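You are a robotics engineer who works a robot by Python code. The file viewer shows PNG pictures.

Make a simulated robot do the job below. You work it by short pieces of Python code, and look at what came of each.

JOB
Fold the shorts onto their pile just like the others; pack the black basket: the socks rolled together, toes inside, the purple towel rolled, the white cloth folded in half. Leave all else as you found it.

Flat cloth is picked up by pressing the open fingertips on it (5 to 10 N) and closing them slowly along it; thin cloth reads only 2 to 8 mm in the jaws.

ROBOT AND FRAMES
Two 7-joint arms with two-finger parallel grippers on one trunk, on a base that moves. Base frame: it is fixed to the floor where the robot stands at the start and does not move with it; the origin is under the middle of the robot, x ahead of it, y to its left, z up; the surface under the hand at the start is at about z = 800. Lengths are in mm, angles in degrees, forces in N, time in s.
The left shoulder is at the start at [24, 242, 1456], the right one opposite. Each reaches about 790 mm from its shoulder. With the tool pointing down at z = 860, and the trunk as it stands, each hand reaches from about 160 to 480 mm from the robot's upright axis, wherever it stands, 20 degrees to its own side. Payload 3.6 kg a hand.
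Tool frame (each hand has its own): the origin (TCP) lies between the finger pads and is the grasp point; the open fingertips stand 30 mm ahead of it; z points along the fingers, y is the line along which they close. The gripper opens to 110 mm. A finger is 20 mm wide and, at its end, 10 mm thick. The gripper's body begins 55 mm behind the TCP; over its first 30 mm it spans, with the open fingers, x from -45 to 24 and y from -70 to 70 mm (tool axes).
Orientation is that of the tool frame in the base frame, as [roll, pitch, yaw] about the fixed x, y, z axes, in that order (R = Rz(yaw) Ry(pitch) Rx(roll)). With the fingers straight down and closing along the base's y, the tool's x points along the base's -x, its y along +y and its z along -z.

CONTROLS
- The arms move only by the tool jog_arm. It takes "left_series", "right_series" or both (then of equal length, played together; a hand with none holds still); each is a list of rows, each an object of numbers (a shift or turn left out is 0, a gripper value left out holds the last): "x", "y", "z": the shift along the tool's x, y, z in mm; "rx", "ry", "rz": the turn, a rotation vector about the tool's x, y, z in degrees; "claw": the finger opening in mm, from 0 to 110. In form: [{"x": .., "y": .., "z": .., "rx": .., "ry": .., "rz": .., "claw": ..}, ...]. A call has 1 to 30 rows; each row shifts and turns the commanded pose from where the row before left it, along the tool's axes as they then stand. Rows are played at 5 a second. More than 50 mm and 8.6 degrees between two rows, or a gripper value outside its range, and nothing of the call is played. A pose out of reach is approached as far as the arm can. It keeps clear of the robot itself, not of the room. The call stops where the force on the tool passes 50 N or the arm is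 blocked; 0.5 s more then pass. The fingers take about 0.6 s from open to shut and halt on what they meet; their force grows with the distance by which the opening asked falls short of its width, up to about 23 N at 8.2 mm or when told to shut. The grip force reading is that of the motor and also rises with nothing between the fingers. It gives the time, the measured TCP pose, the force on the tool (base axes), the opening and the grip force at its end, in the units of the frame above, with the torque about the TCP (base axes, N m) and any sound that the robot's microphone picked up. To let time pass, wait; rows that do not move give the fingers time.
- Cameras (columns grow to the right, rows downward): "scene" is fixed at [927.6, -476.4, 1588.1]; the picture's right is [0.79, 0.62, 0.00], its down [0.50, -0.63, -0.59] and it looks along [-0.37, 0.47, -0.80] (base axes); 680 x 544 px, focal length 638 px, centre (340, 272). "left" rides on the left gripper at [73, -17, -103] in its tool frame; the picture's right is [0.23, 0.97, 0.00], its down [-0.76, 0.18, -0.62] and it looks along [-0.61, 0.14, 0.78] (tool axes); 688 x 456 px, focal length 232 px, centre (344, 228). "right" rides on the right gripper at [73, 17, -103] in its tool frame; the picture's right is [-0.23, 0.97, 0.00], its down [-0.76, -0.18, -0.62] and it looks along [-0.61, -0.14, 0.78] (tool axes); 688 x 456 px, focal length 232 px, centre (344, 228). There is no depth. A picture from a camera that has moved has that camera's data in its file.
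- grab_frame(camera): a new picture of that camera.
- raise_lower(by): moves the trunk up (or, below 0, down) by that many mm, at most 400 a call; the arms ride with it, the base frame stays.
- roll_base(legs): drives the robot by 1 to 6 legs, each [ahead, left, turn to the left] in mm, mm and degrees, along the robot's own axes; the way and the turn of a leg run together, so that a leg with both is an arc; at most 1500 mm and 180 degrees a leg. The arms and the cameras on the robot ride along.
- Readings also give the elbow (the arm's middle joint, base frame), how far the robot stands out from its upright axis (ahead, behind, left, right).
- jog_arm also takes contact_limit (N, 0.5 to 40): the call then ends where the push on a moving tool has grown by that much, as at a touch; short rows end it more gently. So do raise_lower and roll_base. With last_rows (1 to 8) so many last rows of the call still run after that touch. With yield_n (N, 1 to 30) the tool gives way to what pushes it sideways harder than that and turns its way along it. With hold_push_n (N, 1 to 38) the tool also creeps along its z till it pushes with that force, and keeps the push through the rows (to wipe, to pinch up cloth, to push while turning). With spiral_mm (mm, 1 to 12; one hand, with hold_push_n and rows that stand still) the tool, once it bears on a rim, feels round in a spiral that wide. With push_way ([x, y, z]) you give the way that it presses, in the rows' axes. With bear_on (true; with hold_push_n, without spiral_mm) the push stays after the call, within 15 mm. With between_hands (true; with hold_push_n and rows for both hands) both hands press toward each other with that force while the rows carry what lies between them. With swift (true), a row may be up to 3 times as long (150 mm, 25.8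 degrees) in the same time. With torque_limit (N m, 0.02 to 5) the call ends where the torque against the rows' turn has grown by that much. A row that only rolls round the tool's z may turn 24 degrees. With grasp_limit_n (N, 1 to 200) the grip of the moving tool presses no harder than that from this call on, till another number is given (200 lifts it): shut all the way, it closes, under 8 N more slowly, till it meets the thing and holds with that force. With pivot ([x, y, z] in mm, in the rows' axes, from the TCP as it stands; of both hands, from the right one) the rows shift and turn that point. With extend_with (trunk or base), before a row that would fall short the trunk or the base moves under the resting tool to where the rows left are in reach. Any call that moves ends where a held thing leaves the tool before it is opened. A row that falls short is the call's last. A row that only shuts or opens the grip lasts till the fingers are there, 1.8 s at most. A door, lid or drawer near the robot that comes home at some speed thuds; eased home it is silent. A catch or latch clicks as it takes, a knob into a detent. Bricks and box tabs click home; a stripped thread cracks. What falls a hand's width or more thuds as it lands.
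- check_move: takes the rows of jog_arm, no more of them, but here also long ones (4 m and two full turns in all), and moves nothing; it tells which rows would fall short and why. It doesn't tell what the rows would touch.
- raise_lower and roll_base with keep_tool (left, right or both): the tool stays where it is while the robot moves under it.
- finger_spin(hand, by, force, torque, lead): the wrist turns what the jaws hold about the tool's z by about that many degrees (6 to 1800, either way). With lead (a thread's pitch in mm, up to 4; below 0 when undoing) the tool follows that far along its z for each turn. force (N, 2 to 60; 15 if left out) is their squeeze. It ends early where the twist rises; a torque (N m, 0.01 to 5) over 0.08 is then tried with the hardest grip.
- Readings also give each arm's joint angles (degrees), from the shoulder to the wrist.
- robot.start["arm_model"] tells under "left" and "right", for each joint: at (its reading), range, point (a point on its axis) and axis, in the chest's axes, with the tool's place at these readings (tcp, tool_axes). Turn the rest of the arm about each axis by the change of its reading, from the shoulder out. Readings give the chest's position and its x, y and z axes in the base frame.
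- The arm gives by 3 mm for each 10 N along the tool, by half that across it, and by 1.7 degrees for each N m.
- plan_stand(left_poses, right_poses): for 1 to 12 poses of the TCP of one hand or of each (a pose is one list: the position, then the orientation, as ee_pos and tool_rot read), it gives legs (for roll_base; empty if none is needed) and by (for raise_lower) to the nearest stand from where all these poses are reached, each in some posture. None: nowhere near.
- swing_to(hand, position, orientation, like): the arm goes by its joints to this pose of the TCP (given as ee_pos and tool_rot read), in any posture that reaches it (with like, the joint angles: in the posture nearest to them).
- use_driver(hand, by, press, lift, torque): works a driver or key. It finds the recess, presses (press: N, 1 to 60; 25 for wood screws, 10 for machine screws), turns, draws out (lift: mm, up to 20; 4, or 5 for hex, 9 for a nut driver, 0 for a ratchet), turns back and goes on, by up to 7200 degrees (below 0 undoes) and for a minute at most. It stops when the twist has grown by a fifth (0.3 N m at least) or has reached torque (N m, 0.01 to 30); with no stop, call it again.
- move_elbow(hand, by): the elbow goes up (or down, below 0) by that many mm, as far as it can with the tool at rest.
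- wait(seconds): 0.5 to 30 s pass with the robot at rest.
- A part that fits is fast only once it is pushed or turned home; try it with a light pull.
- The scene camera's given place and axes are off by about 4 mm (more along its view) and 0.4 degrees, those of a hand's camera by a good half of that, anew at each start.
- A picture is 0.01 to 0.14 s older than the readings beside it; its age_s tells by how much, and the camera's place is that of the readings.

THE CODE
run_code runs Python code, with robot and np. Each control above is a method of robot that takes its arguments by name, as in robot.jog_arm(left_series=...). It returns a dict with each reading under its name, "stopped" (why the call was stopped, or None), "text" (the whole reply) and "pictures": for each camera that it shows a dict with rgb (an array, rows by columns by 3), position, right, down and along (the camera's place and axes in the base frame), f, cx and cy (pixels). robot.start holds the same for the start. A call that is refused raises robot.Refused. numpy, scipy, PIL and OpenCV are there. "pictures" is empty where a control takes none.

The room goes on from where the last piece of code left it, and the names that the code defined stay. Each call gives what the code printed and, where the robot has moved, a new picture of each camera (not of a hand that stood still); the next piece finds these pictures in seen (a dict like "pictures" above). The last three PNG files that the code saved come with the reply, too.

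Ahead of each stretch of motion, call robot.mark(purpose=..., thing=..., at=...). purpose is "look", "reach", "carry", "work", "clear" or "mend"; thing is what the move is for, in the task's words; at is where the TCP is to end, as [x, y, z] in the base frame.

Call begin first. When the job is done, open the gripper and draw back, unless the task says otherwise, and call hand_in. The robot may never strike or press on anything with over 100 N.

Request:
begin()

```text
The code runs in /workdir/runs/start0.
clock: 0.0
left_ee_pos: [402.0, 78.0, 1037.6]
left_tool_rot: [179.9, -0.4, -179.9]
left_wrist_force: [0.0, 0.0, 0.0]
left_moment: [0.0, 0.0, 0.0]
left_width: 110.0
left_grip_force: 0.1
left_joint angles: [18.8, -6.0, -24.0, 88.3, 54.4, -137.6, 77.5]
left_elbow: [145.9, 197.0, 1169.8]
right_ee_pos: [450.3, -269.9, 1068.2]
right_tool_rot: [179.8, 0.4, -180.0]
right_wrist_force: [0.0, 0.0, 0.0]
right_moment: [0.0, 0.0, 0.0]
right_width: 110.0
right_grip_force: 0.0
right_joint angles: [25.5, -10.6, 17.2, 89.1, 108.0, 141.0, 107.5]
right_elbow: [178.9, -192.8, 1188.0]
trunk travel left (down, up): [-569.0, 194.0]
robot x, y, heading: [-3.4, 0.9, -0.0]
stands out: [500.0, 270.0, 300.0, 340.0]
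chest position: [4.8, -0.1, 1455.7]
chest axes: [[0.9999, 0.0, -0.0117], [0.0, 1.0, 0.0001], [0.0117, -0.0001, 0.9999]]
at 0 s; pictures: scene, right, left
```

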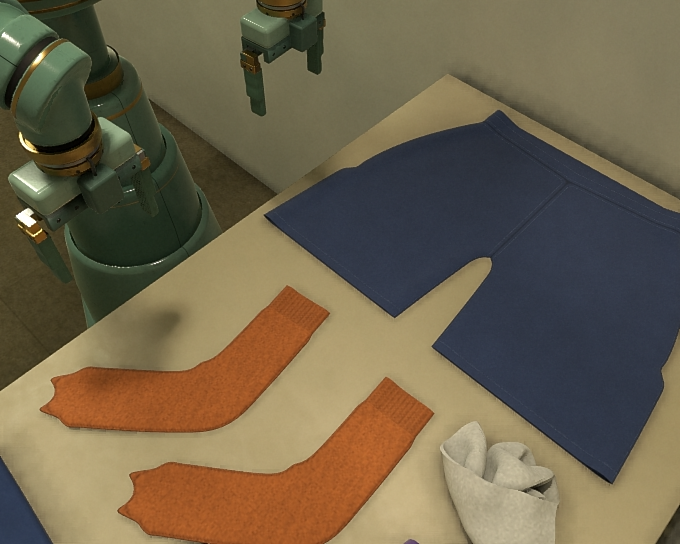

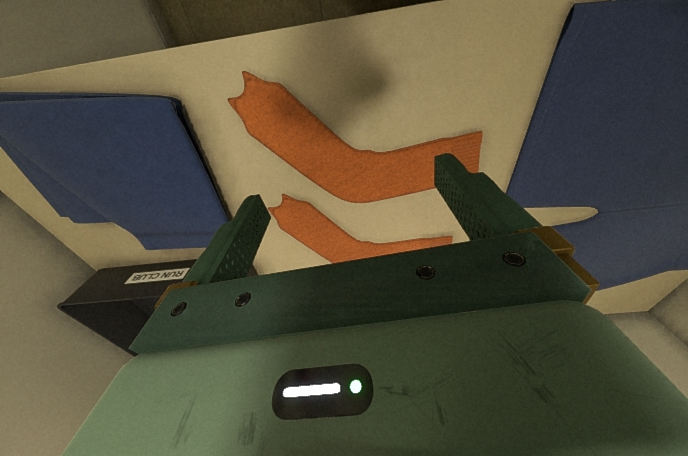

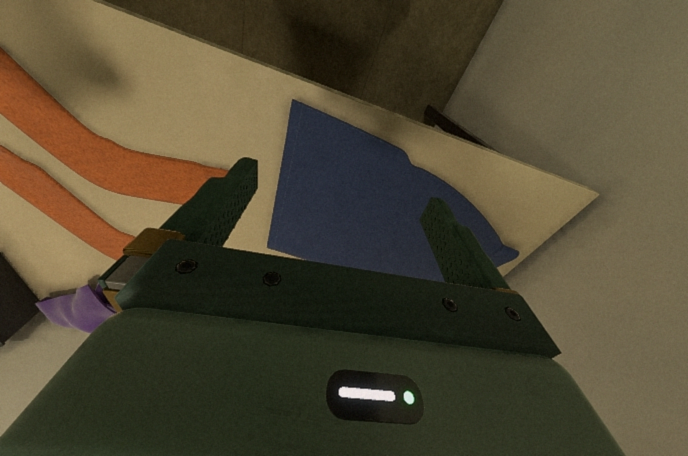

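```python
import numpy as np, cv2
from PIL import Image
from scipy.spatial.transform import Rotation as R
print(robot.start.keys())
P=robot.start['pictures']
for k,v in P.items():
    print(k,{a:(b if a!='rgb' else b.shape) for a,b in v.items()})
print(robot.start['arm_model'])
def ray(p,u,v):
    d=np.array(p['along'])+np.array(p['right'])*(u-p['cx'])/p['f']+np.array(p['down'])*(v-p['cy'])/p['f']
    return np.array(p['position'],float),d
def unp(p,u,v,z=800):
    o,d=ray(p,u,v); t=(z-o[2])/d[2]; return o+t*d
def proj(p,X):
    X=np.asarray(X,float)-np.array(p['position'])
    zc=X@np.array(p['along'])
    return p['cx']+p['f']*(X@np.array(p['right']))/zc, p['cy']+p['f']*(X@np.array(p['down']))/zc, zc
def ortho(p,x0=150,x1=1100,y0=-1000,y1=700,z=800,s=1.0,grid=100):
    # picture: up = +x, left = +y
    xs=np.arange(x1,x0,-1/s); ys=np.arange(y1,y0,-1/s)
    X,Y=np.meshgrid(xs,ys,indexing='ij')
    u,v,zc=proj(p,np.stack([X,Y,np.full_like(X,z)],-1))
    u[zc<=1]=-10
    im=cv2.remap(np.ascontiguousarray(p['rgb']),u.astype('f4'),v.astype('f4'),cv2.INTER_CUBIC)
    if grid:
        ov=im.copy()
        for x in range(int(np.ceil(x0/grid))*grid,int(x1)+1,grid):
            r=int((x1-x)*s); cv2.line(ov,(0,r),(im.shape[1],r),(0,255,255),1)
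        for y in range(int(np.ceil(y0/grid))*grid,int(y1)+1,grid):
            c=int((y1-y)*s); cv2.line(ov,(c,0),(c,im.shape[0]),(0,255,255),1)
        im=cv2.addWeighted(ov,0.3,im,0.7,0)
        for x in range(int(np.ceil(x0/grid))*grid,int(x1)+1,grid):
            r=int((x1-x)*s); cv2.putText(im,str(x),(2,r-2),0,0.4,(255,255,255),1)
        for y in range(int(np.ceil(y0/grid))*grid,int(y1)+1,grid):
            c=int((y1-y)*s); cv2.putText(im,str(y),(c+2,12),0,0.4,(255,255,255),1)
    return im
def save(im,name): Image.fromarray(im).save(name)
for k in ['scene','right','left']:
    save(ortho(P[k],s=0.8),f'o_{k}.png')
```

```text
dict_keys(['stopped', 'text', 'clock', 'left_ee_pos', 'left_tool_rot', 'left_wrist_force', 'left_moment', 'left_width', 'left_grip_force', 'left_joint angles', 'left_elbow', 'right_ee_pos', 'right_tool_rot', 'right_wrist_force', 'right_moment', 'right_width', 'right_grip_force', 'right_joint angles', 'right_elbow', 'trunk travel left (down, up)', 'robot x, y, heading', 'stands out', 'chest position', 'chest axes', 'pictures', 'arm_model'])
scene {'position': array([ 927.6, -476.4, 1588.1]), 'right': array([0.7854, 0.619 , 0.    ]), 'down': array([ 0.4982, -0.632 , -0.5936]), 'along': array([-0.3675,  0.4662, -0.8048]), 'f': 638.1, 'cx': 340.0, 'cy': 272.0, 'age_s': 0.041, 'rgb': (544, 680, 3)}
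right {'position': array([ 376.1, -252.9, 1171.1]), 'right': array([0.2265, 0.974 , 0.0041]), 'down': array([ 0.7581, -0.1789,  0.627 ]), 'along': array([ 0.6114, -0.1389, -0.7789]), 'f': 231.6, 'cx': 344.0, 'cy': 228.0, 'age_s': 0.044, 'rgb': (456, 688, 3)}
left {'position': array([ 330.4,   60.4, 1139.7]), 'right': array([-0.2291,  0.9734,  0.0038]), 'down': array([0.7656, 0.1778, 0.6183]), 'along': array([ 0.6011,  0.1446, -0.7859]), 'f': 231.6, 'cx': 344.0, 'cy': 228.0, 'age_s': 0.025, 'rgb': (456, 688, 3)}
{'left': {'at': [18.78, -5.99, -23.96, 88.33, 54.37, -137.58, 77.53], 'range': [[-66.0, 170.0], [-23.0, 147.0], [-147.0, 147.0], [2.0, 144.0], [-164.0, 164.0], [-164.0, 164.0], [-172.0, 172.0]], 'point': [[19.5, 173.8, 0.2], [19.5, 241.8, 0.2], [49.5, 232.0, -87.9], [144.3, 197.4, -283.7], [232.2, 157.3, -283.2], [400.7, 77.6, -223.0], [401.0, 77.7, -278.0]], 'axis': [[0.0, -1.0, 0.0001], [0.9466, 0.0, 0.3224], [-0.3206, 0.1043, 0.9415], [-0.4152, -0.9088, -0.0406], [-0.8604, 0.4068, -0.3071], [-0.8478, -0.1898, 0.4951], [-0.0054, -0.0024, 1.0]], 'slides': [False, False, False, False, False, False, False], 'tcp': [401.8, 78.0, -413.0], 'tool_axes': [[-1.0, -0.002, -0.0054], [-0.002, 1.0, 0.0024], [0.0054, 0.0024, -1.0]]}, 'right': {'at': [25.5, -10.62, 17.24, 89.09, 108.02, 141.02, 107.51], 'range': [[-66.0, 170.0], [-23.0, 147.0], [-147.0, 147.0], [2.0, 144.0], [-164.0, 164.0], [-164.0, 164.0], [-172.0, 172.0]], 'point': [[19.5, -173.6, 0.3], [19.5, -241.6, 0.3], [59.1, -224.4, -82.8], [177.4, -192.7, -265.9], [271.5, -213.7, -259.9], [446.2, -270.2, -191.7], [447.2, -270.1, -246.7]], 'axis': [[0.0, -1.0, 0.0001], [-0.9024, 0.0, -0.4308], [0.4235, 0.1842, -0.887], [-0.1917, -0.9387, -0.2864], [0.892, -0.2884, 0.3481], [0.8346, 0.2626, -0.4842], [0.0182, 0.0031, -0.9998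]], 'slides': [False, False, False, False, False, False, False], 'tcp': [449.7, -269.6, -381.6], 'tool_axes': [[-0.9998, -0.0006, -0.0182], [-0.0007, 1.0, 0.0031], [0.0182, 0.0031, -0.9998]]}}
at 0 s; pictures: o_scene.png, o_right.png, o_left.png
```

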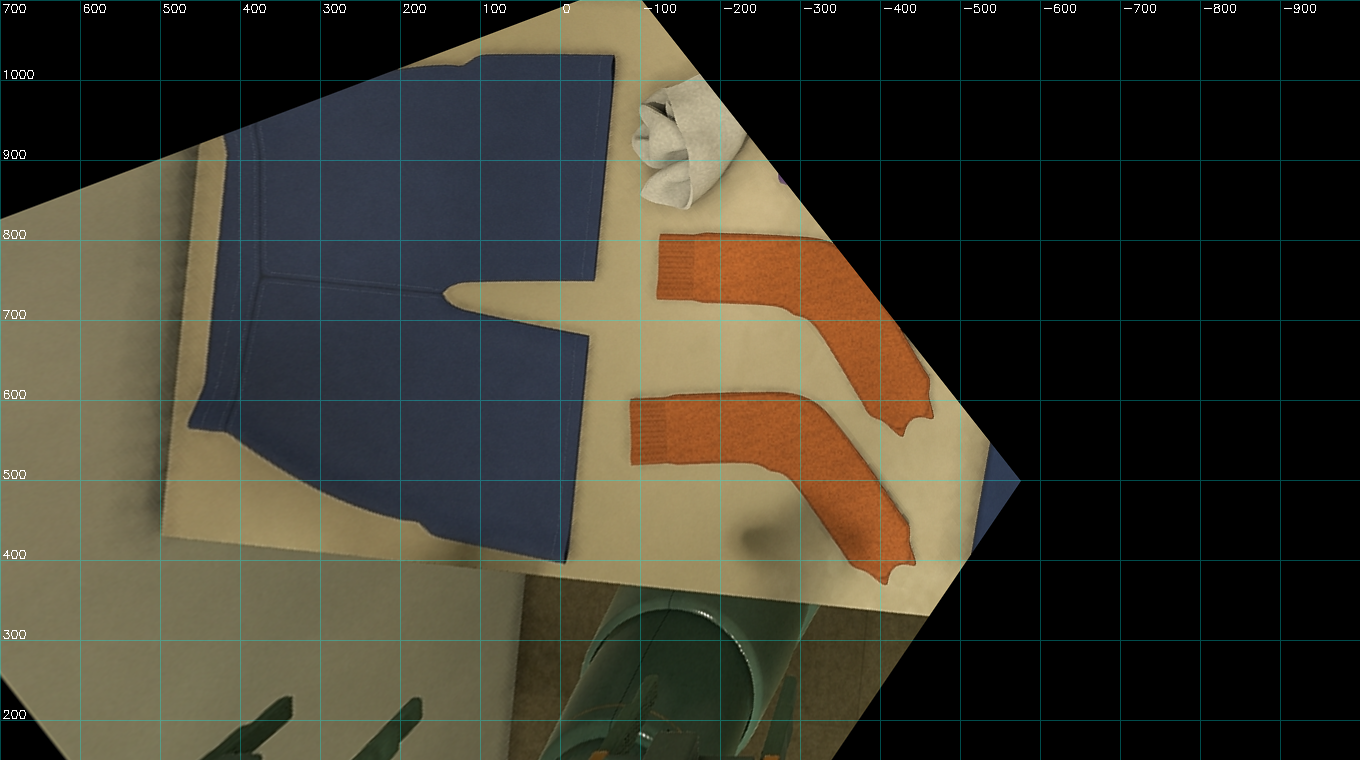

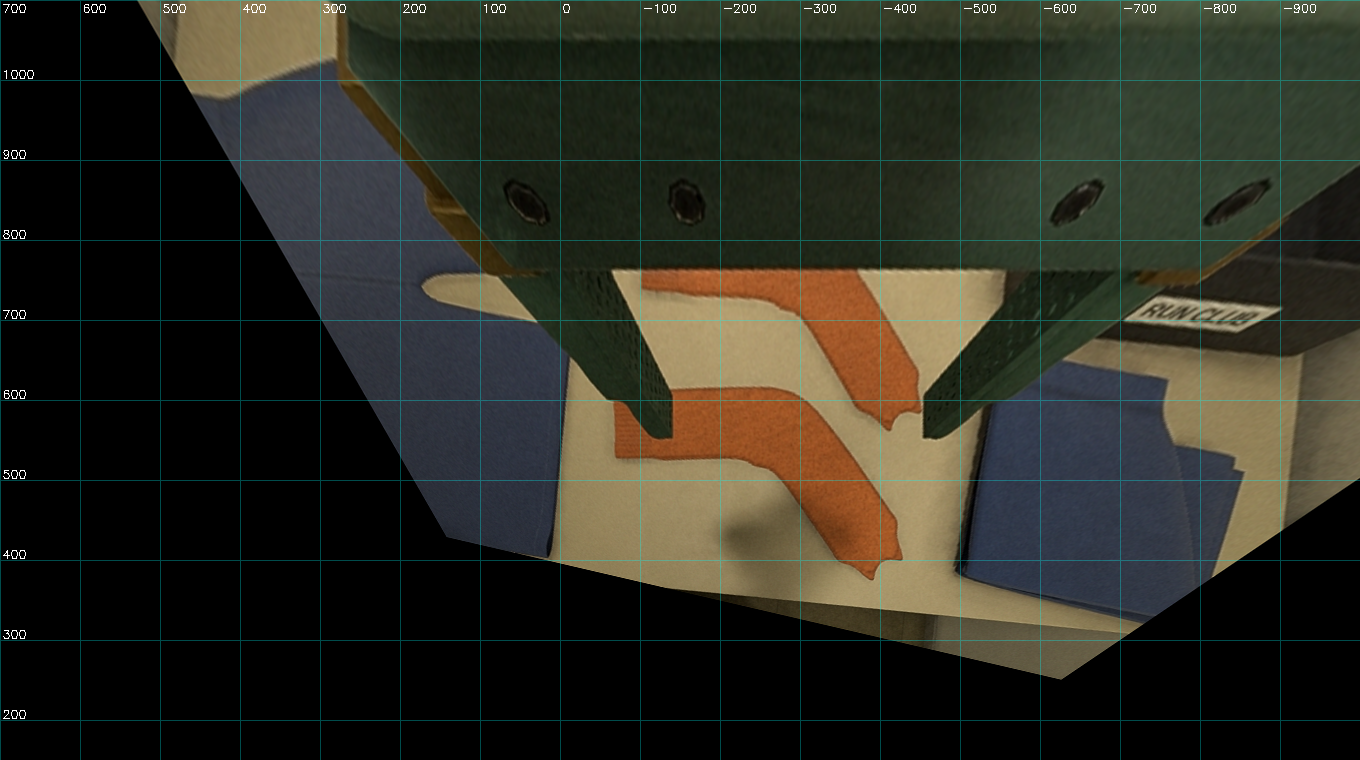

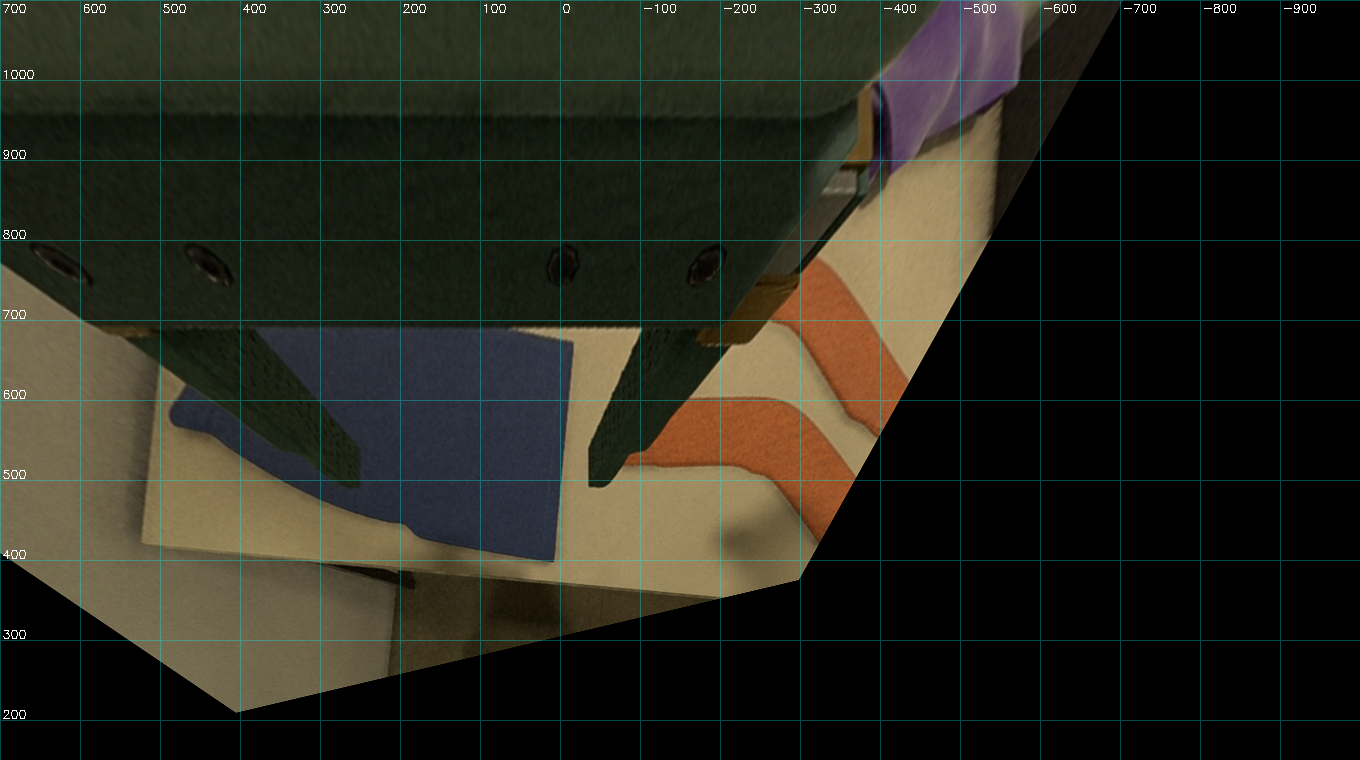

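```python
def crop(p,u0,v0,u1,v1,s=4,gain=1.0):
    im=p['rgb'][v0:v1,u0:u1].astype('f4')
    im=cv2.resize(im,None,fx=s,fy=s,interpolation=cv2.INTER_CUBIC)
    return np.clip(255*(np.clip(im,0,255)/255)**(1/gain),0,255).astype('u1')
def avg(cam,n=8):
    fs=[robot.grab_frame(camera=cam)['pictures'][cam] for i in range(n)]
    p=dict(fs[-1]); p['rgb']=np.mean([f['rgb'].astype('f4') for f in fs],0).round().astype('u1'); return p
A={c:avg(c) for c in ['scene','right','left']}
save(crop(A['right'],0,60,300,370,4,1.8),'a.png')
save(crop(A['scene'],0,0,680,544,2,1.4),'b.png')
def tri(obs):
    Am=np.zeros((3,3));b=np.zeros(3)
    for p,u,v in obs:
        o,d=ray(p,u,v); d=d/np.linalg.norm(d); M=np.eye(3)-np.outer(d,d); Am+=M; b+=M@o
    X=np.linalg.solve(Am,b)
    return X,[np.round(np.array(proj(p,X)[:2])-[u,v],1) for p,u,v in obs]
print(tri([(P['scene'],264,215),(P['left'],293,99),(P['right'],575,3)]))
print(tri([(P['scene'],449,74),(P['left'],599,194)]))
print(tri([(P['scene'],288,286),(P['right'],482,131)]))
print(tri([(P['scene'],52,378),(P['right'],244,70)]))
print(tri([(P['scene'],490,258),(P['right'],598,212)]))
print(tri([(P['scene'],395,317),(P['left'],267,248)]))
```

```text
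(array([398.80029968,   5.96424826, 801.52467276]), [array([ 5.2, -4.5]), array([-3.2,  0.1]), array([-8.1, -2.3])])
(array([424.11117624, 523.89561657, 790.06429928]), [array([ 1.4, -3.9]), array([-5.8, -2.1])])
(array([524.29965654, -82.7854175 , 808.05388827]), [array([ 3.4, -5.1]), array([-7. ,  0.5])])
(array([ 370.60054511, -397.73036311,  792.24697598]), [array([ 6.7, -0.9]), array([-6.8, -2.3])])
(array([732.60929756, 153.38107905, 806.05344207]), [array([ 1.8, -5.9]), array([-7.3, -0.3])])
(array([680.32560558, -22.30634437, 789.49025265]), [array([ 3.6, -1.9]), array([-2.2, -2.1])])
at 0 s; pictures: a.png, b.png
```

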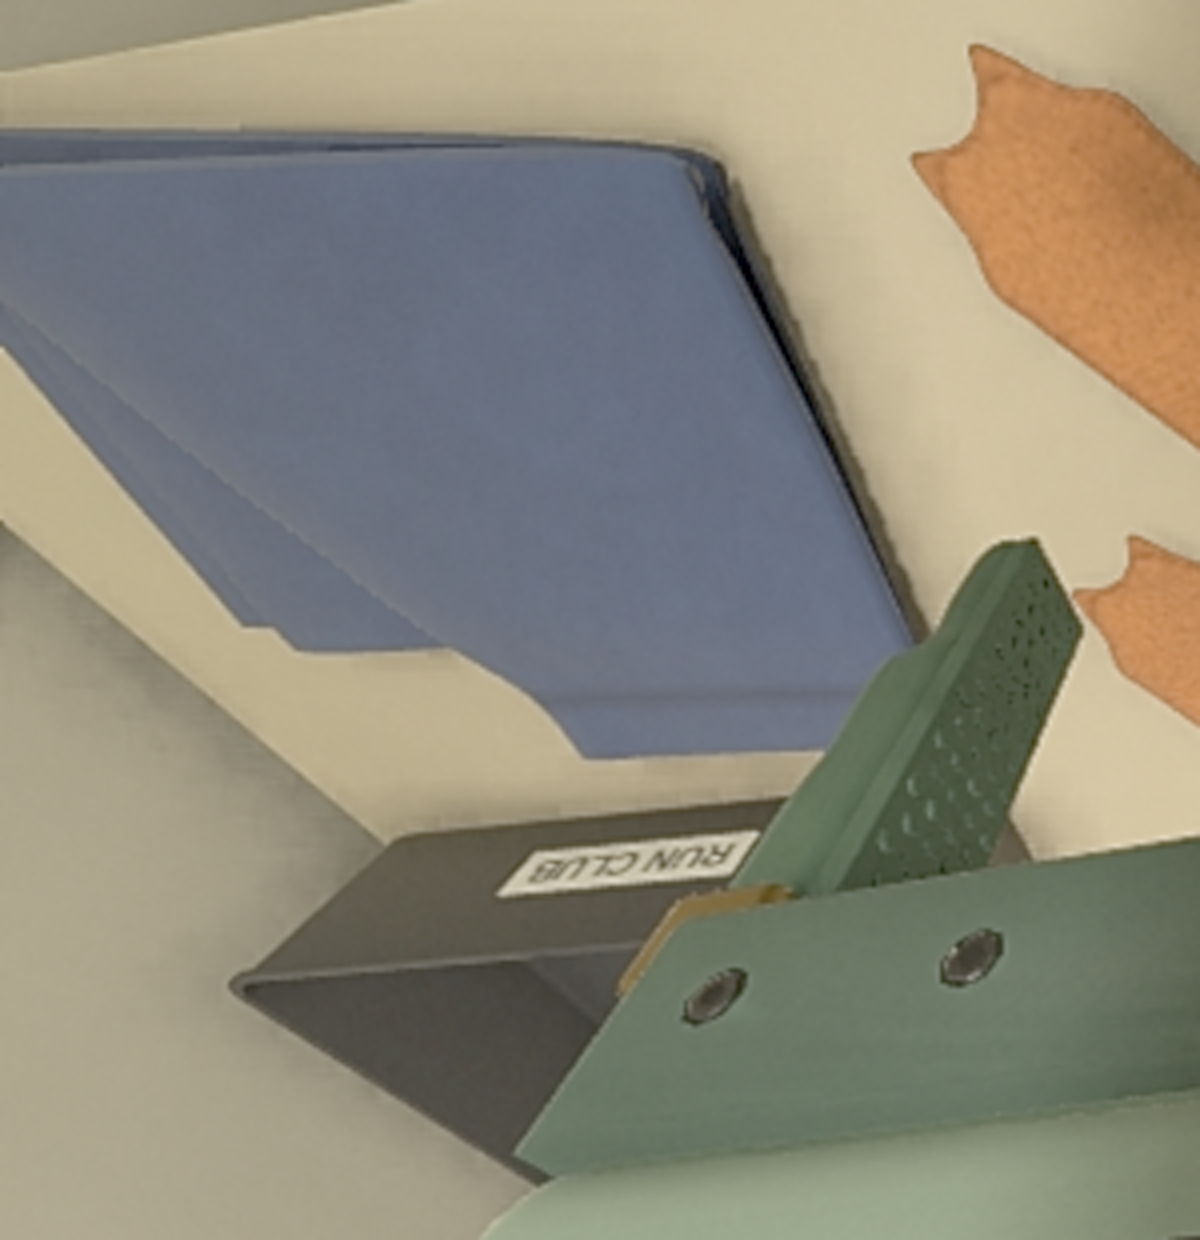

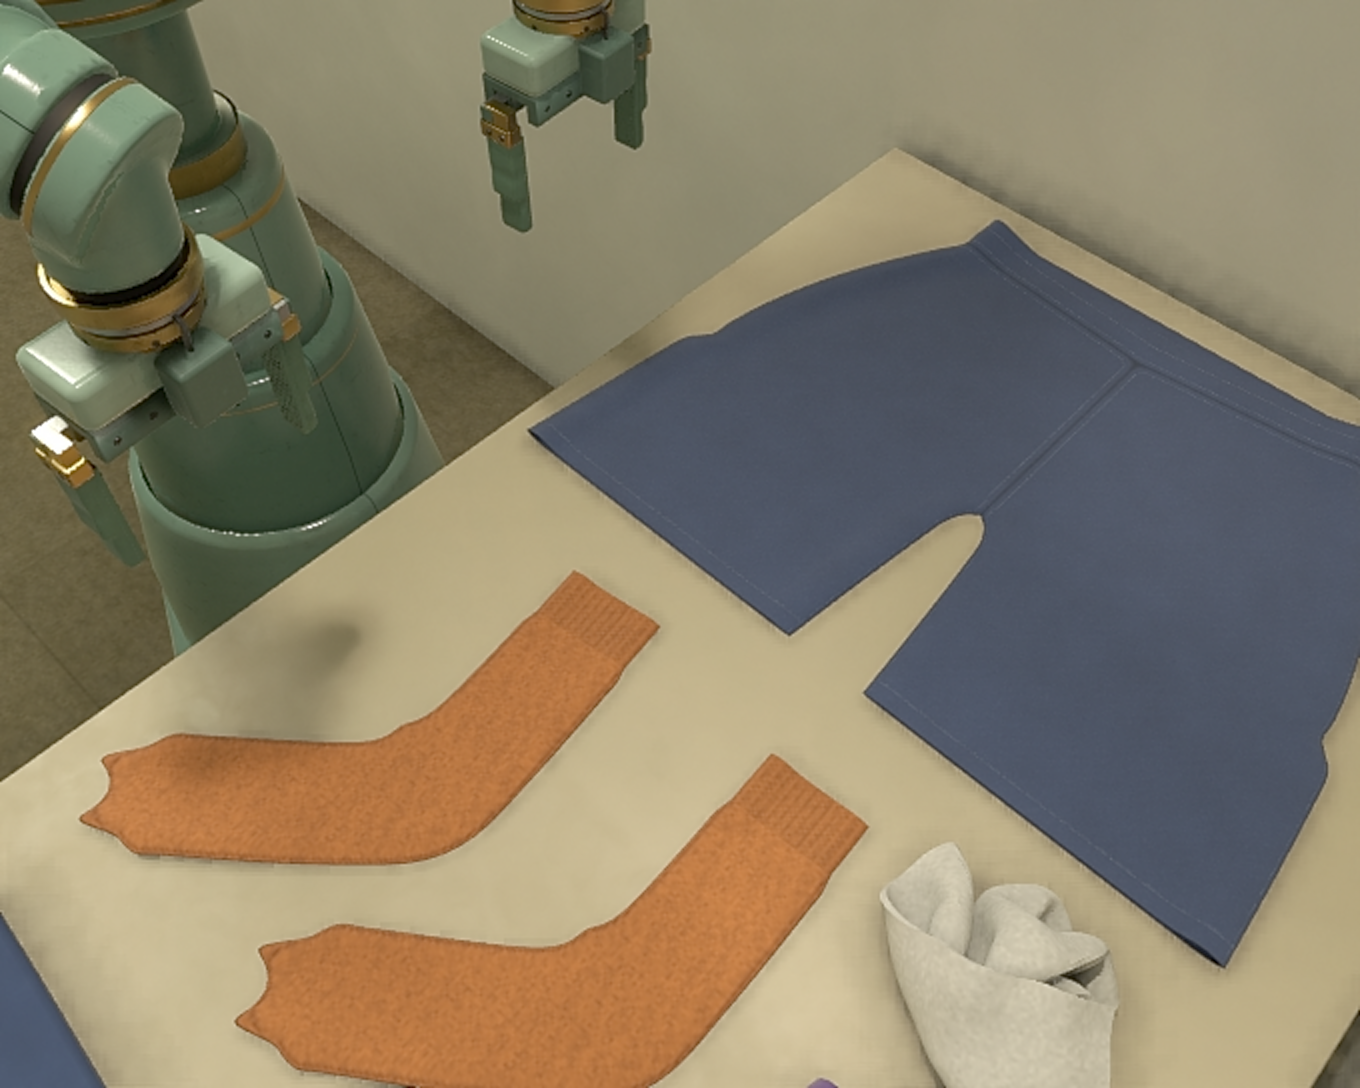

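```python
TH=np.radians(-5.95)
E1=np.array([np.cos(TH),np.sin(TH),0]); E2=np.array([-np.sin(TH),np.cos(TH),0]); EZ=np.array([0,0,1.])
RT=R.from_euler('z',TH)
def T(a,b,z): return a*E1+b*E2+z*EZ
def toT(p): p=np.asarray(p,float); return np.stack([p@E1,p@E2,p@EZ],-1)
DOWN=R.from_euler('xyz',[180,0,180],degrees=True)
def ori(yaw=0,tilt=0,tdir=0):
    """tool down, yawed (table frame); then fingers tilted by tilt toward table direction tdir"""
    d=np.radians(tdir); ax=np.array([np.sin(d),-np.cos(d),0])
    return RT*R.from_rotvec(ax*np.radians(tilt))*R.from_euler('z',yaw,degrees=True)*DOWN
def eul(r): return [float(x) for x in r.as_euler('xyz',degrees=True)]
def pose6(p,r): return [float(x) for x in p]+eul(r)
S=dict(robot.start)
def upd(r):
    for k,v in r.items():
        if k not in('pictures',): S[k]=v
    return r
def cur(h): return np.array(S[h+'_ee_pos'],float),R.from_euler('xyz',S[h+'_tool_rot'],degrees=True)
def rel(p0,r0,p1,r1,claw=None):
    d=r0.inv().apply(p1-p0); w=(r0.inv()*r1).as_rotvec(degrees=True)
    row=dict(zip(['x','y','z','rx','ry','rz'],[round(float(x),3) for x in [*d,*w]]))
    if claw is not None: row['claw']=float(np.clip(claw,0,110))
    return row
def chk(h,poses):
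    p,r=cur(h); rows=[]
    for q,s in poses: rows.append(rel(p,r,q,s)); p,r=q,s
    return robot.check_move(**{h+'_series':rows})['text']
for nm,L,Rr in [('far leg',[pose6(T(900,490,830),ori())],[pose6(T(1010,60,830),ori())]),
                ('far leg tilt',[pose6(T(900,490,830),ori(0,25))],[pose6(T(1010,60,830),ori(0,25))]),
                ('far+near',[pose6(T(900,490,830),ori(0,20)),pose6(T(530,490,840),ori(0,0))],[pose6(T(1010,60,830),ori(0,20)),pose6(T(420,60,840),ori(0,0))]),
                ('mid',[pose6(T(700,200,830),ori())],[pose6(T(700,-100,830),ori())])]:
    try: print(nm,robot.plan_stand(left_poses=L,right_poses=Rr)['text'])
    except Exception as e: print(nm,e)
print(chk('right',[(T(480,-480,1200),ori(0,15))]))
print(chk('right',[(T(800,-200,830),ori(0,0))]))
```

```text
far leg legs: None
by: None
far leg tilt legs: [[300.0, 150.0, 0.0]]
by: -300.0
far+near legs: None
by: None
mid legs: [[150.0, 0.0, 0.0]]
by: -400.0
every row is in reach
right hand would fall short: row 1 (row 1: the arm is stretched; short by 267.0 mm and 4.0 degrees; the last pose is in reach with the trunk moved by -550.0 mm; with extend_with the robot looks for a place from which the rows are in reach)
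at 0 s; pictures: scene
```

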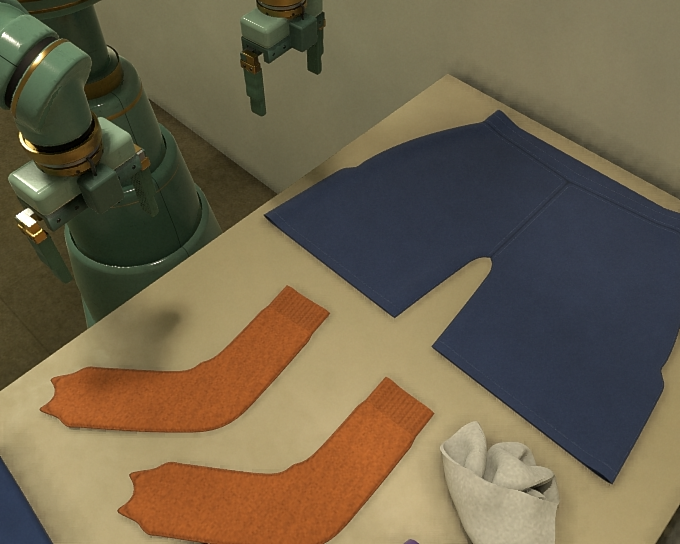

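```python
import re
for z in [830,1000]:
  for x in range(500,1001,50):
    t=chk('right',[(np.array([x,-242.,z]),R.from_euler('xyz',[180,0,180],degrees=True))])
    print(z,x,t[t.find('short by'):][:170])
im=crop(A['scene'],0,0,340,400,3,1.6).copy()
for z in range(200,1100,100):
    for r,c in [(100,(255,0,0)),(150,(255,255,0))]:
        t=np.linspace(0,2*np.pi,100)
        u,v,_=proj(A['scene'],np.stack([-3+r*np.cos(t),1+r*np.sin(t),z+0*t],-1))
        cv2.polylines(im,[np.stack([u*3,v*3],-1).astype('i4')],False,c,1)
        cv2.putText(im,str(z),(int(u[92]*3),int(v[92]*3)),0,0.5,c,1)
save(im,'a.png')
```

```text
830 500 short by 52.0 mm and 0.0 degrees; the last pose is in reach with the trunk moved by -150.0 mm; with extend_with the robot looks for a place from which the rows are in rea
830 550 short by 91.0 mm and 0.0 degrees; the last pose is in reach with the trunk moved by -200.0 mm; with extend_with the robot looks for a place from which the rows are in rea
830 600 short by 129.0 mm and 0.0 degrees; the last pose is in reach with the trunk moved by -300.0 mm; with extend_with the robot looks for a place from which the rows are in re
830 650 short by 167.0 mm and 0.0 degrees; the last pose is in reach with the trunk moved by -350.0 mm; with extend_with the robot looks for a place from which the rows are in re
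830 700 short by 206.0 mm and 0.0 degrees; the last pose is in reach with the trunk moved by -450.0 mm; with extend_with the robot looks for a place from which the rows are in re
830 750 short by 246.0 mm and 0.0 degrees; the last pose is in reach with the trunk moved by -450.0 mm; with extend_with the robot looks for a place from which the rows are in re
830 800 short by 288.0 mm and 0.0 degrees; no clear posture reaches the last pose from here; it does with the base 200.0 mm ahead and 0.0 to the left and the trunk moved by -300.
830 850 short by 332.0 mm and 0.0 degrees; no clear posture reaches the last pose from here; it does with the base 300.0 mm ahead and 0.0 to the left and the trunk moved by -300.
830 900 short by 375.0 mm and 0.0 degrees; no clear posture reaches the last pose from here; it does with the base 300.0 mm ahead and 0.0 to the left and the trunk moved by -300.
830 950 short by 420.0 mm and 0.0 degrees; no clear posture reaches the last pose from here; it does with the base 450.0 mm ahead and 0.0 to the left and the trunk moved by -150.
830 1000 short by 466.0 mm and 0.0 degrees; no clear posture reaches the last pose from here; it does with the base 450.0 mm ahead and 0.0 to the left and the trunk moved by -300.
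1000 500 h
1000 550 h
1000 600 short by 31.0 mm and 0.0 degrees; the last pose is in reach with the trunk moved by -200.0 mm; with extend_with the robot looks for a place from which the rows are in rea
1000 650 short by 77.0 mm and 0.0 degrees; the last pose is in reach with the trunk moved by -200.0 mm; with extend_with the robot looks for a place from which the rows are in rea
1000 700 short by 123.0 mm and 0.0 degrees; the last pose is in reach with the trunk moved by -350.0 mm; with extend_with the robot looks for a place from which the rows are in re
1000 750 short by 171.0 mm and 0.0 degrees; no clear posture reaches the last pose from here; it does with the base 200.0 mm ahead and 0.0 to the left and the trunk moved by -150.
1000 800 short by 220.0 mm and 0.0 degrees; no clear posture reaches the last pose from here; it does with the base 200.0 mm ahead and 0.0 to the left and the trunk moved by -300.
1000 850 short by 268.0 mm and 0.0 degrees; no clear posture reaches the last pose from here; it does with the base 300.0 mm ahead and 0.0 to the left and the trunk moved by -150.
1000 900 short by 317.0 mm and 0.0 degrees; no clear posture reaches the last pose from here; it does with the base 300.0 mm ahead and 0.0 to the left and the trunk moved by -300.
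1000 950 short by 366.0 mm and 0.0 degrees; no clear posture reaches the last pose from here; it does with the base 450.0 mm ahead and 0.0 to the left; with extend_with the robot 
1000 1000 short by 415.0 mm and 0.0 degrees; no clear posture reaches the last pose from here; it does with the base 450.0 mm ahead and 0.0 to the left and the trunk moved by -150.
at 0 s; pictures: scene, a.png
```

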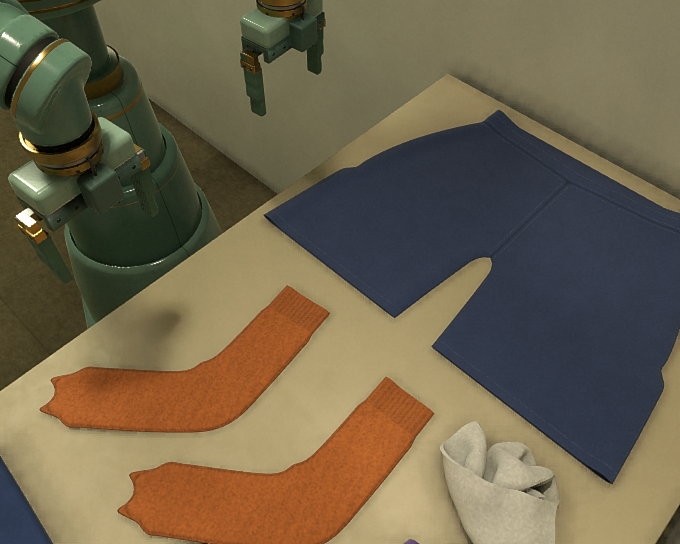

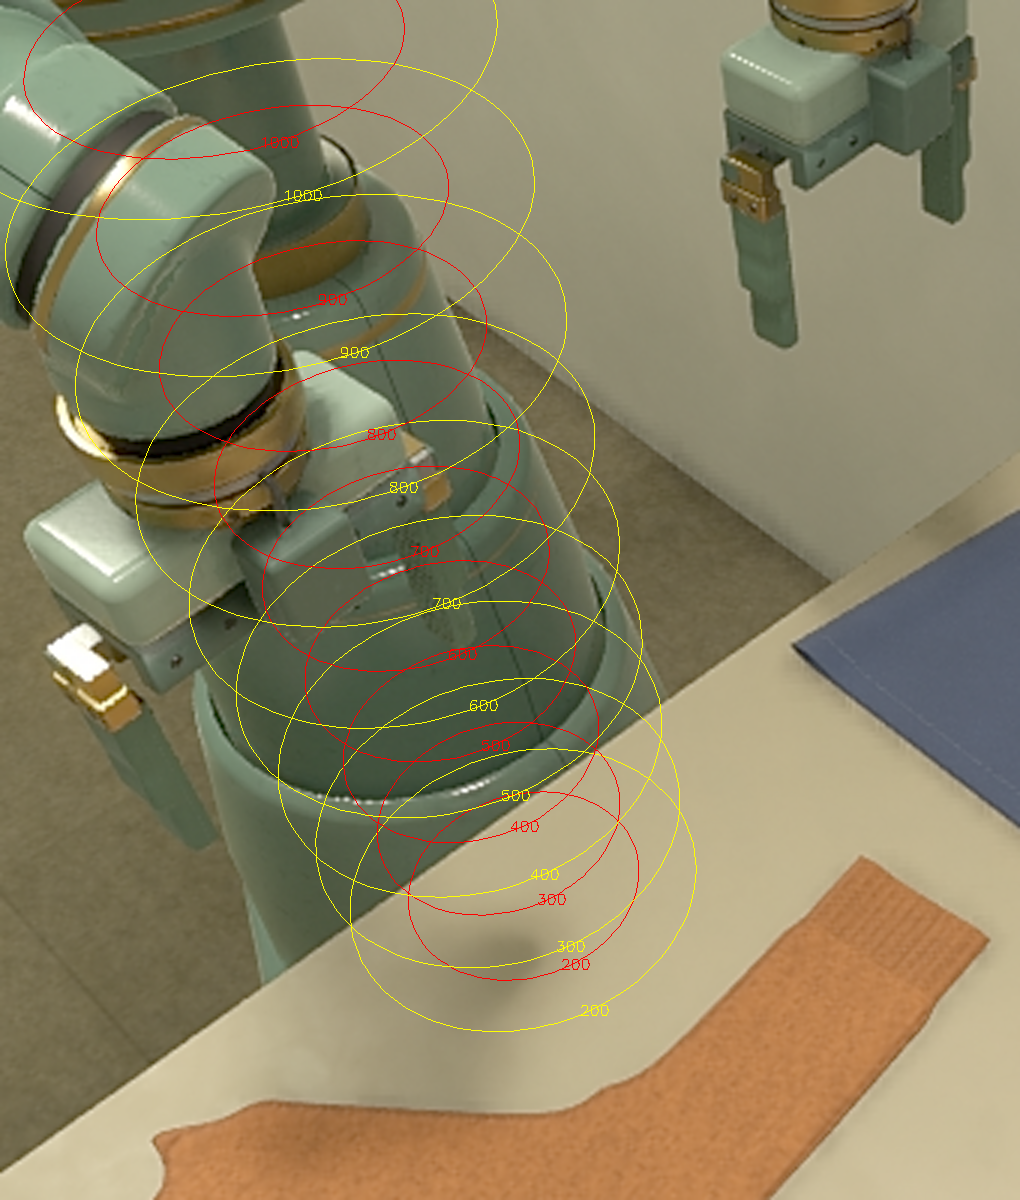

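```python
from scipy.spatial.transform import Slerp
from scipy.interpolate import PchipInterpolator
def interp(h,wps,step=40,dstep=7.5,n=None):
    """wps: list of (pos,rot[,claw]); returns n poses along a smooth path"""
    p0,r0=cur(h); ps=[p0]+[np.array(w[0],float) for w in wps]; rs=[r0]+[w[1] for w in wps]
    cl=[S[h+'_width']]+[(w[2] if len(w)>2 else None) for w in wps]
    L=[0]
    for i in range(1,len(ps)):
        L.append(L[-1]+max(np.linalg.norm(ps[i]-ps[i-1])/step,np.degrees((rs[i-1].inv()*rs[i]).magnitude())/dstep,1e-3))
    L=np.array(L)
    if n is None: return int(np.ceil(L[-1]-1e-6))
    t=np.linspace(0,L[-1],n+1)[1:]
    Pp=PchipInterpolator(L,np.array(ps))(t); Rr=Slerp(L,R.concatenate(rs))(np.clip(t,0,L[-1]))
    if any(c is not None for c in cl[1:]):
        for i in range(1,len(cl)):
            if cl[i] is None: cl[i]=cl[i-1]
        C=np.interp(t,L,cl)
    else: C=[None]*n
    return [(Pp[i],Rr[i],C[i]) for i in range(n)]
def rows_of(h,poses):
    p,r=cur(h); rows=[]
    for q,s,c in poses: rows.append(rel(p,r,q,s,c)); p,r=q,s
    return rows
def okrows(rows): return all(np.linalg.norm([w['x'],w['y'],w['z']])<49.5 and np.linalg.norm([w['rx'],w['ry'],w['rz']])<8.5 for w in rows)
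def mk(left=None,right=None,step=40,dstep=7.5,n=None):
    W={h:w for h,w in(('left',left),('right',right)) if w}
    n=n or max(1,max(interp(h,w,step,dstep) for h,w in W.items()))
    while True:
        RW={h:rows_of(h,interp(h,w,step,dstep,n)) for h,w in W.items()}
        if all(okrows(r) for r in RW.values()): return RW,n
        n+=1
def st(hs=('left','right')):
    for h in hs:
        p,r=cur(h); m=(RT.inv()*r).as_matrix()
        print(h,'T',toT(p).round(1),'z',m[:,2].round(2),'y',m[:,1].round(2),'w',S[h+'_width'],'g',S[h+'_grip_force'],'F',toT(S[h+'_wrist_force']).round(1),'q',np.round(S[h+'_joint angles']).astype(int).tolist(),'elb',toT(S[h+'_elbow']).round())
def stb():
    b=S['robot x, y, heading']; print('base',toT([b[0],b[1],0]).round(1),'hd',round(b[2]-np.degrees(TH),1),'chest',toT(S['chest position']).round(),'bow',round(np.degrees(np.arcsin(-S['chest axes'][0][2])),1),'trunk',S['trunk travel left (down, up)'],'out',S['stands out'],'t',S['clock'])
def check(left=None,right=None,**kw):
    RW,n=mk(left,right,**kw)
    if n>30: RW={h:rows_of(h,interp(h,w,n=30)) for h,w in(('left',left),('right',right)) if w}
    return robot.check_move(**{h+'_series':r for h,r in RW.items()})['text']
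def go(left=None,right=None,step=40,dstep=7.5,n=None,tail=0,force=False,quiet=False,**kw):
    RW,n=mk(left,right,step,dstep,n)
    if not force:
        t=check(left,right,step=step,dstep=dstep,n=n)
        if 'every row is in reach' not in t: print('NOT MOVED:',t); raise RuntimeError('reach')
    for h in RW: RW[h]+= [{'x':0}]*tail
    n+=tail; k=int(np.ceil(n/30)); m=int(np.ceil(n/k))
    for i in range(0,n,m):
        r=upd(robot.jog_arm(**{h+'_series':v[i:i+m] for h,v in RW.items()},**kw))
        if r['stopped']: print('STOPPED',r['stopped']); break
    extra=[l for l in r['text'].split('\n') if not re.match(r'(left_|right_|clock|trunk travel|robot x|stands out|chest )',l)]
    if extra: print(extra)
    if not quiet: st(list(RW))
    return r
def mark(purpose,thing,at): robot.mark(purpose=purpose,thing=thing,at=[float(x) for x in at])
def orthoT(p,a0=300,a1=1150,b0=-950,b1=600,z=800,s=0.8,grid=100,gain=1.3):
    As=np.arange(a1,a0,-1/s); Bs=np.arange(b1,b0,-1/s)
    Aa,Bb=np.meshgrid(As,Bs,indexing='ij')
    u,v,zc=proj(p,Aa[...,None]*E1+Bb[...,None]*E2+z*EZ); u[zc<=1]=-10
    im=cv2.remap(np.ascontiguousarray(p['rgb']),u.astype('f4'),v.astype('f4'),cv2.INTER_CUBIC)
    im=(255*(im/255.)**(1/gain)).astype('u1')
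    if grid:
        ov=im.copy(); ra=range(int(np.ceil(a0/grid))*grid,int(a1)+1,grid); rb=range(int(np.ceil(b0/grid))*grid,int(b1)+1,grid)
        for x in ra: r=int((a1-x)*s); cv2.line(ov,(0,r),(im.shape[1],r),(0,255,255),1)
        for y in rb: c=int((b1-y)*s); cv2.line(ov,(c,0),(c,im.shape[0]),(0,255,255),1)
        im=cv2.addWeighted(ov,0.25,im,0.75,0)
        for x in ra: cv2.putText(im,str(x),(2,int((a1-x)*s)-2),0,0.4,(255,255,255),1)
        for y in rb: cv2.putText(im,str(y),(int((b1-y)*s)+2,12),0,0.4,(255,255,255),1)
    return im
def uT(p,u,v,z=800): return toT(unp(p,u,v,z)).round(1)
tgt=T(450,-520,1220)
mark('look','the pile of shorts, the black basket and the purple towel',tgt)
r=go(right=[(tgt,ori(0,7))])
L1=avg('right')
save(orthoT(L1,b1=100,s=1.2),'a.png'); save(crop(L1,0,0,688,330,2,1.6),'b.png')
```

```text
["right joints allow a turn about the tool's z of: [120.0, -240.0]"]
right T [ 450.  -519.7 1220.2] z [ 0.12 -0.   -0.99] y [-0.  1. -0.] w 110.0 g 0.0 F [0.1 0.4 0.4] q [62, 5, 67, 88, 74, 140, 53] elb [ 330. -262. 1320.]
at 2 s; pictures: scene, right, a.png, b.png
```

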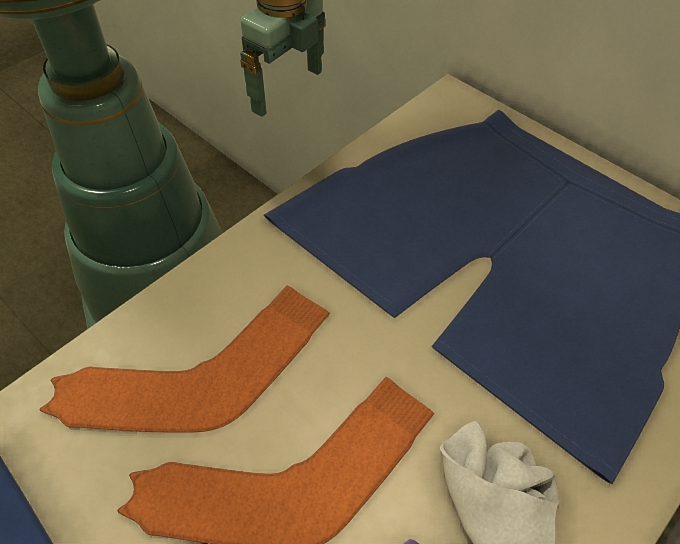

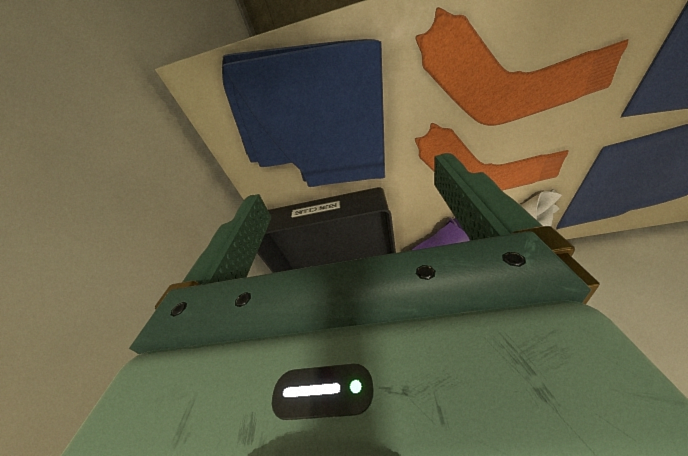

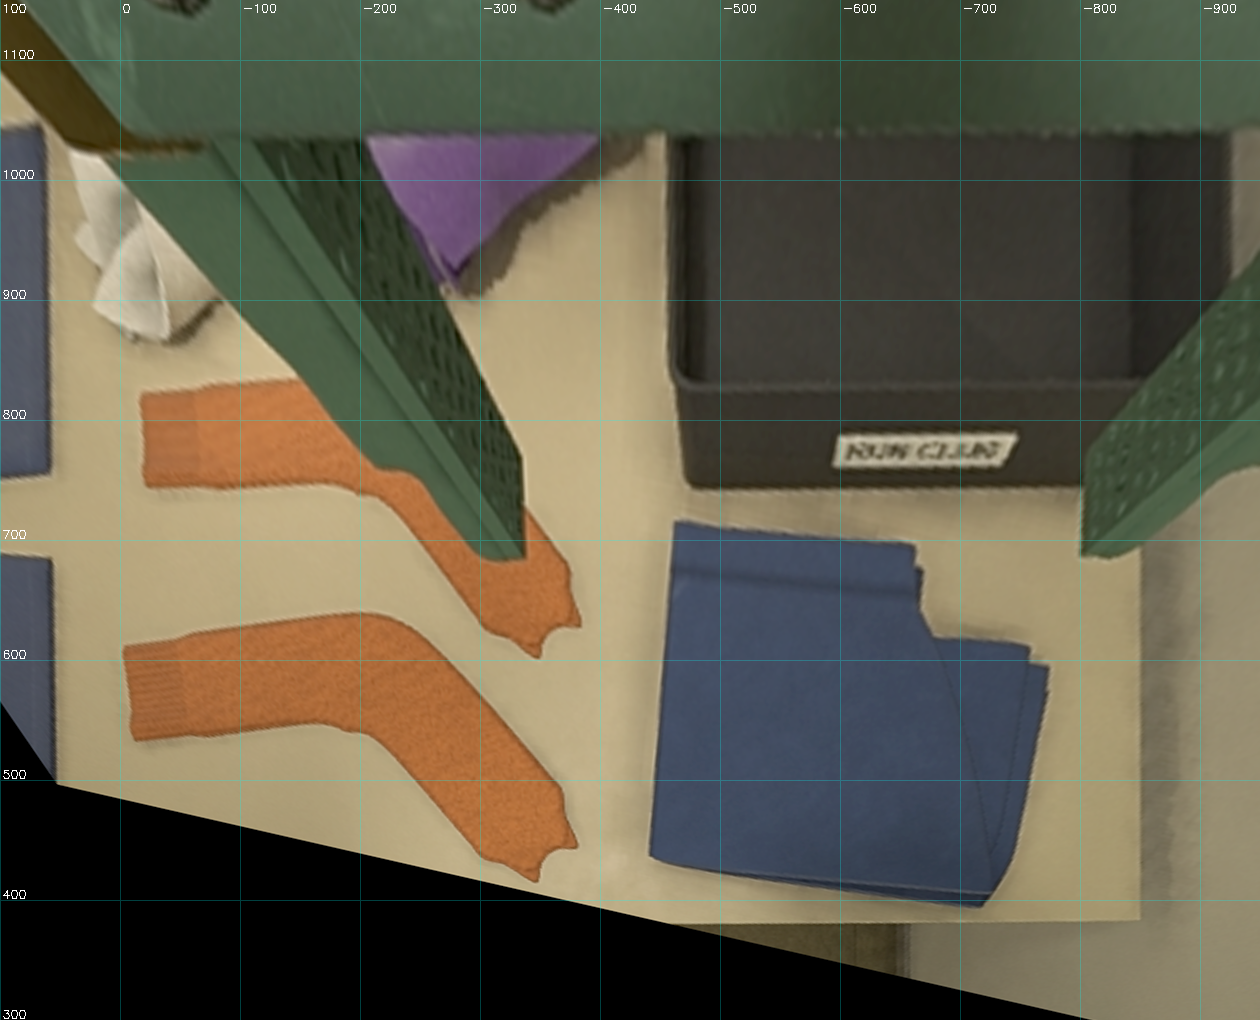

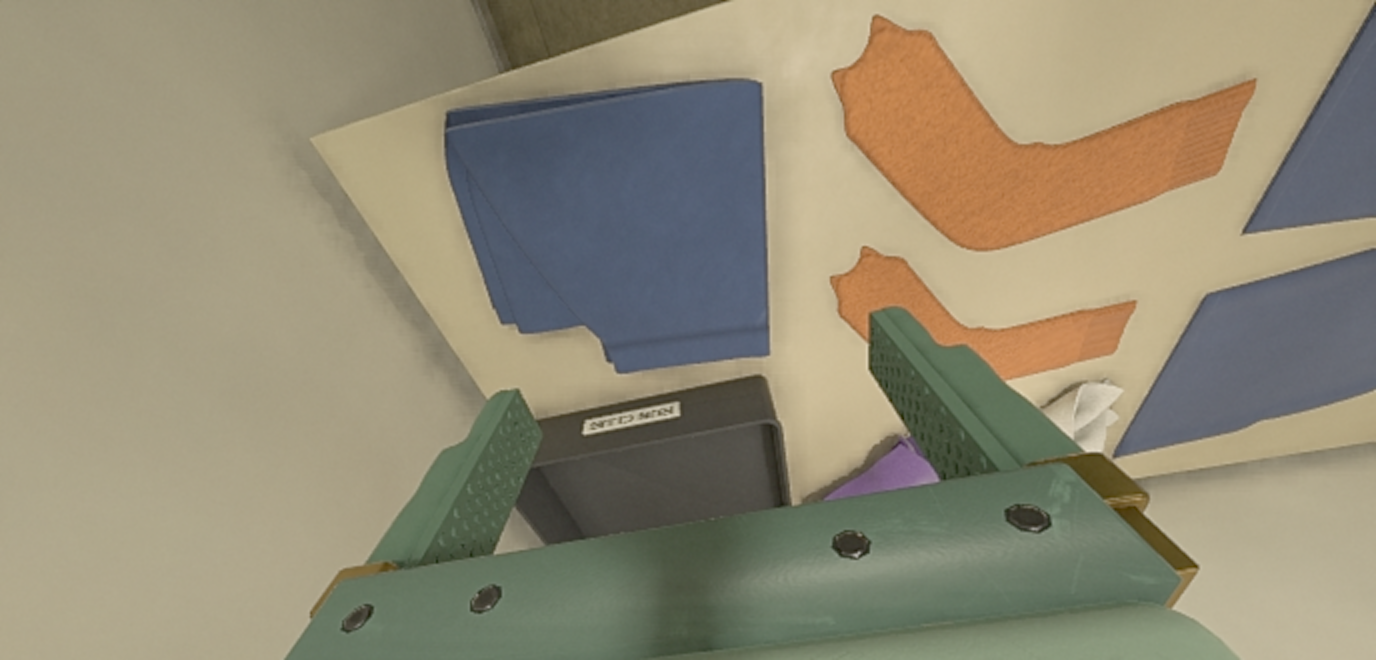

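```python
def triT(obs):
    X,e=tri(obs); return toT(X).round(1),[x.tolist() for x in e]
f4=lambda x,y:(A['right'],(x+.5)/4-.5,60+(y+.5)/4-.5); f2=lambda x,y:(L1,(x+.5)/2-.5,(y+.5)/2-.5)
for nm,o in dict(waist_out=[f4(583,758),f2(617,373)],hem_up=[f4(297,651),f2(521,333)],hem_low=[f4(245,627),f2(499,323)],
   nearleft=[f4(684,156),f2(761,82)],toe1=[f4(973,44),f2(875,15)],toe2=[f4(911,157),f2(832,74)],toe3=[f4(1131,535),f2(863,246)],toe4=[f4(1075,593),f2(829,277)],
   label=[f4(497,896),f2(586,434)],label2=[f4(533,851),f2(581,420)],label3=[f4(758,831),f2(679,401)]).items():
    print(nm,triT(o))
save(crop(L1,205,25,400,200,6,1.9),'a.png')
save(orthoT(L1,350,780,-800,-400,z=825,s=2.5,grid=50,gain=1.9),'b.png')
save(orthoT(A['scene'],350,1100,-400,560,z=800,s=1.3,grid=50,gain=1.5),'c.png')
```

```text
waist_out (array([ 676.6, -652.7,  829.7]), [[-0.0, 0.1], [-0.0, -0.1]])
hem_up (array([ 598.8, -743.7,  826.1]), [[0.0, 0.2], [-0.1, -0.1]])
hem_low (array([ 585.6, -765.8,  819.1]), [[-0.3, -0.5], [0.2, 0.4]])
nearleft (array([ 431.5, -444.1,  827.4]), [[0.5, 1.2], [-0.0, -1.1]])
toe1 (array([ 414.1, -346.8,  803.4]), [[0.1, 0.6], [0.1, -0.6]])
toe2 (array([ 443.4, -381.2,  804.1]), [[0.2, 0.9], [0.0, -0.9]])
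toe3 (array([ 600.1, -348.9,  803.2]), [[0.0, 0.1], [-0.0, -0.1]])
toe4 (array([ 627.7, -385.1,  802. ]), [[-0.0, -0.1], [0.0, 0.1]])
label (array([ 730.3, -709.9,  869.6]), [[0.1, 0.3], [-0.1, -0.2]])
label2 (array([ 737.4, -724.9,  831. ]), [[-0.1, -0.1], [0.0, 0.1]])
label3 (array([ 732.8, -586.8,  836.7]), [[-0.0, 0.1], [-0.0, -0.1]])
at 2 s; pictures: a.png, b.png, c.png
```

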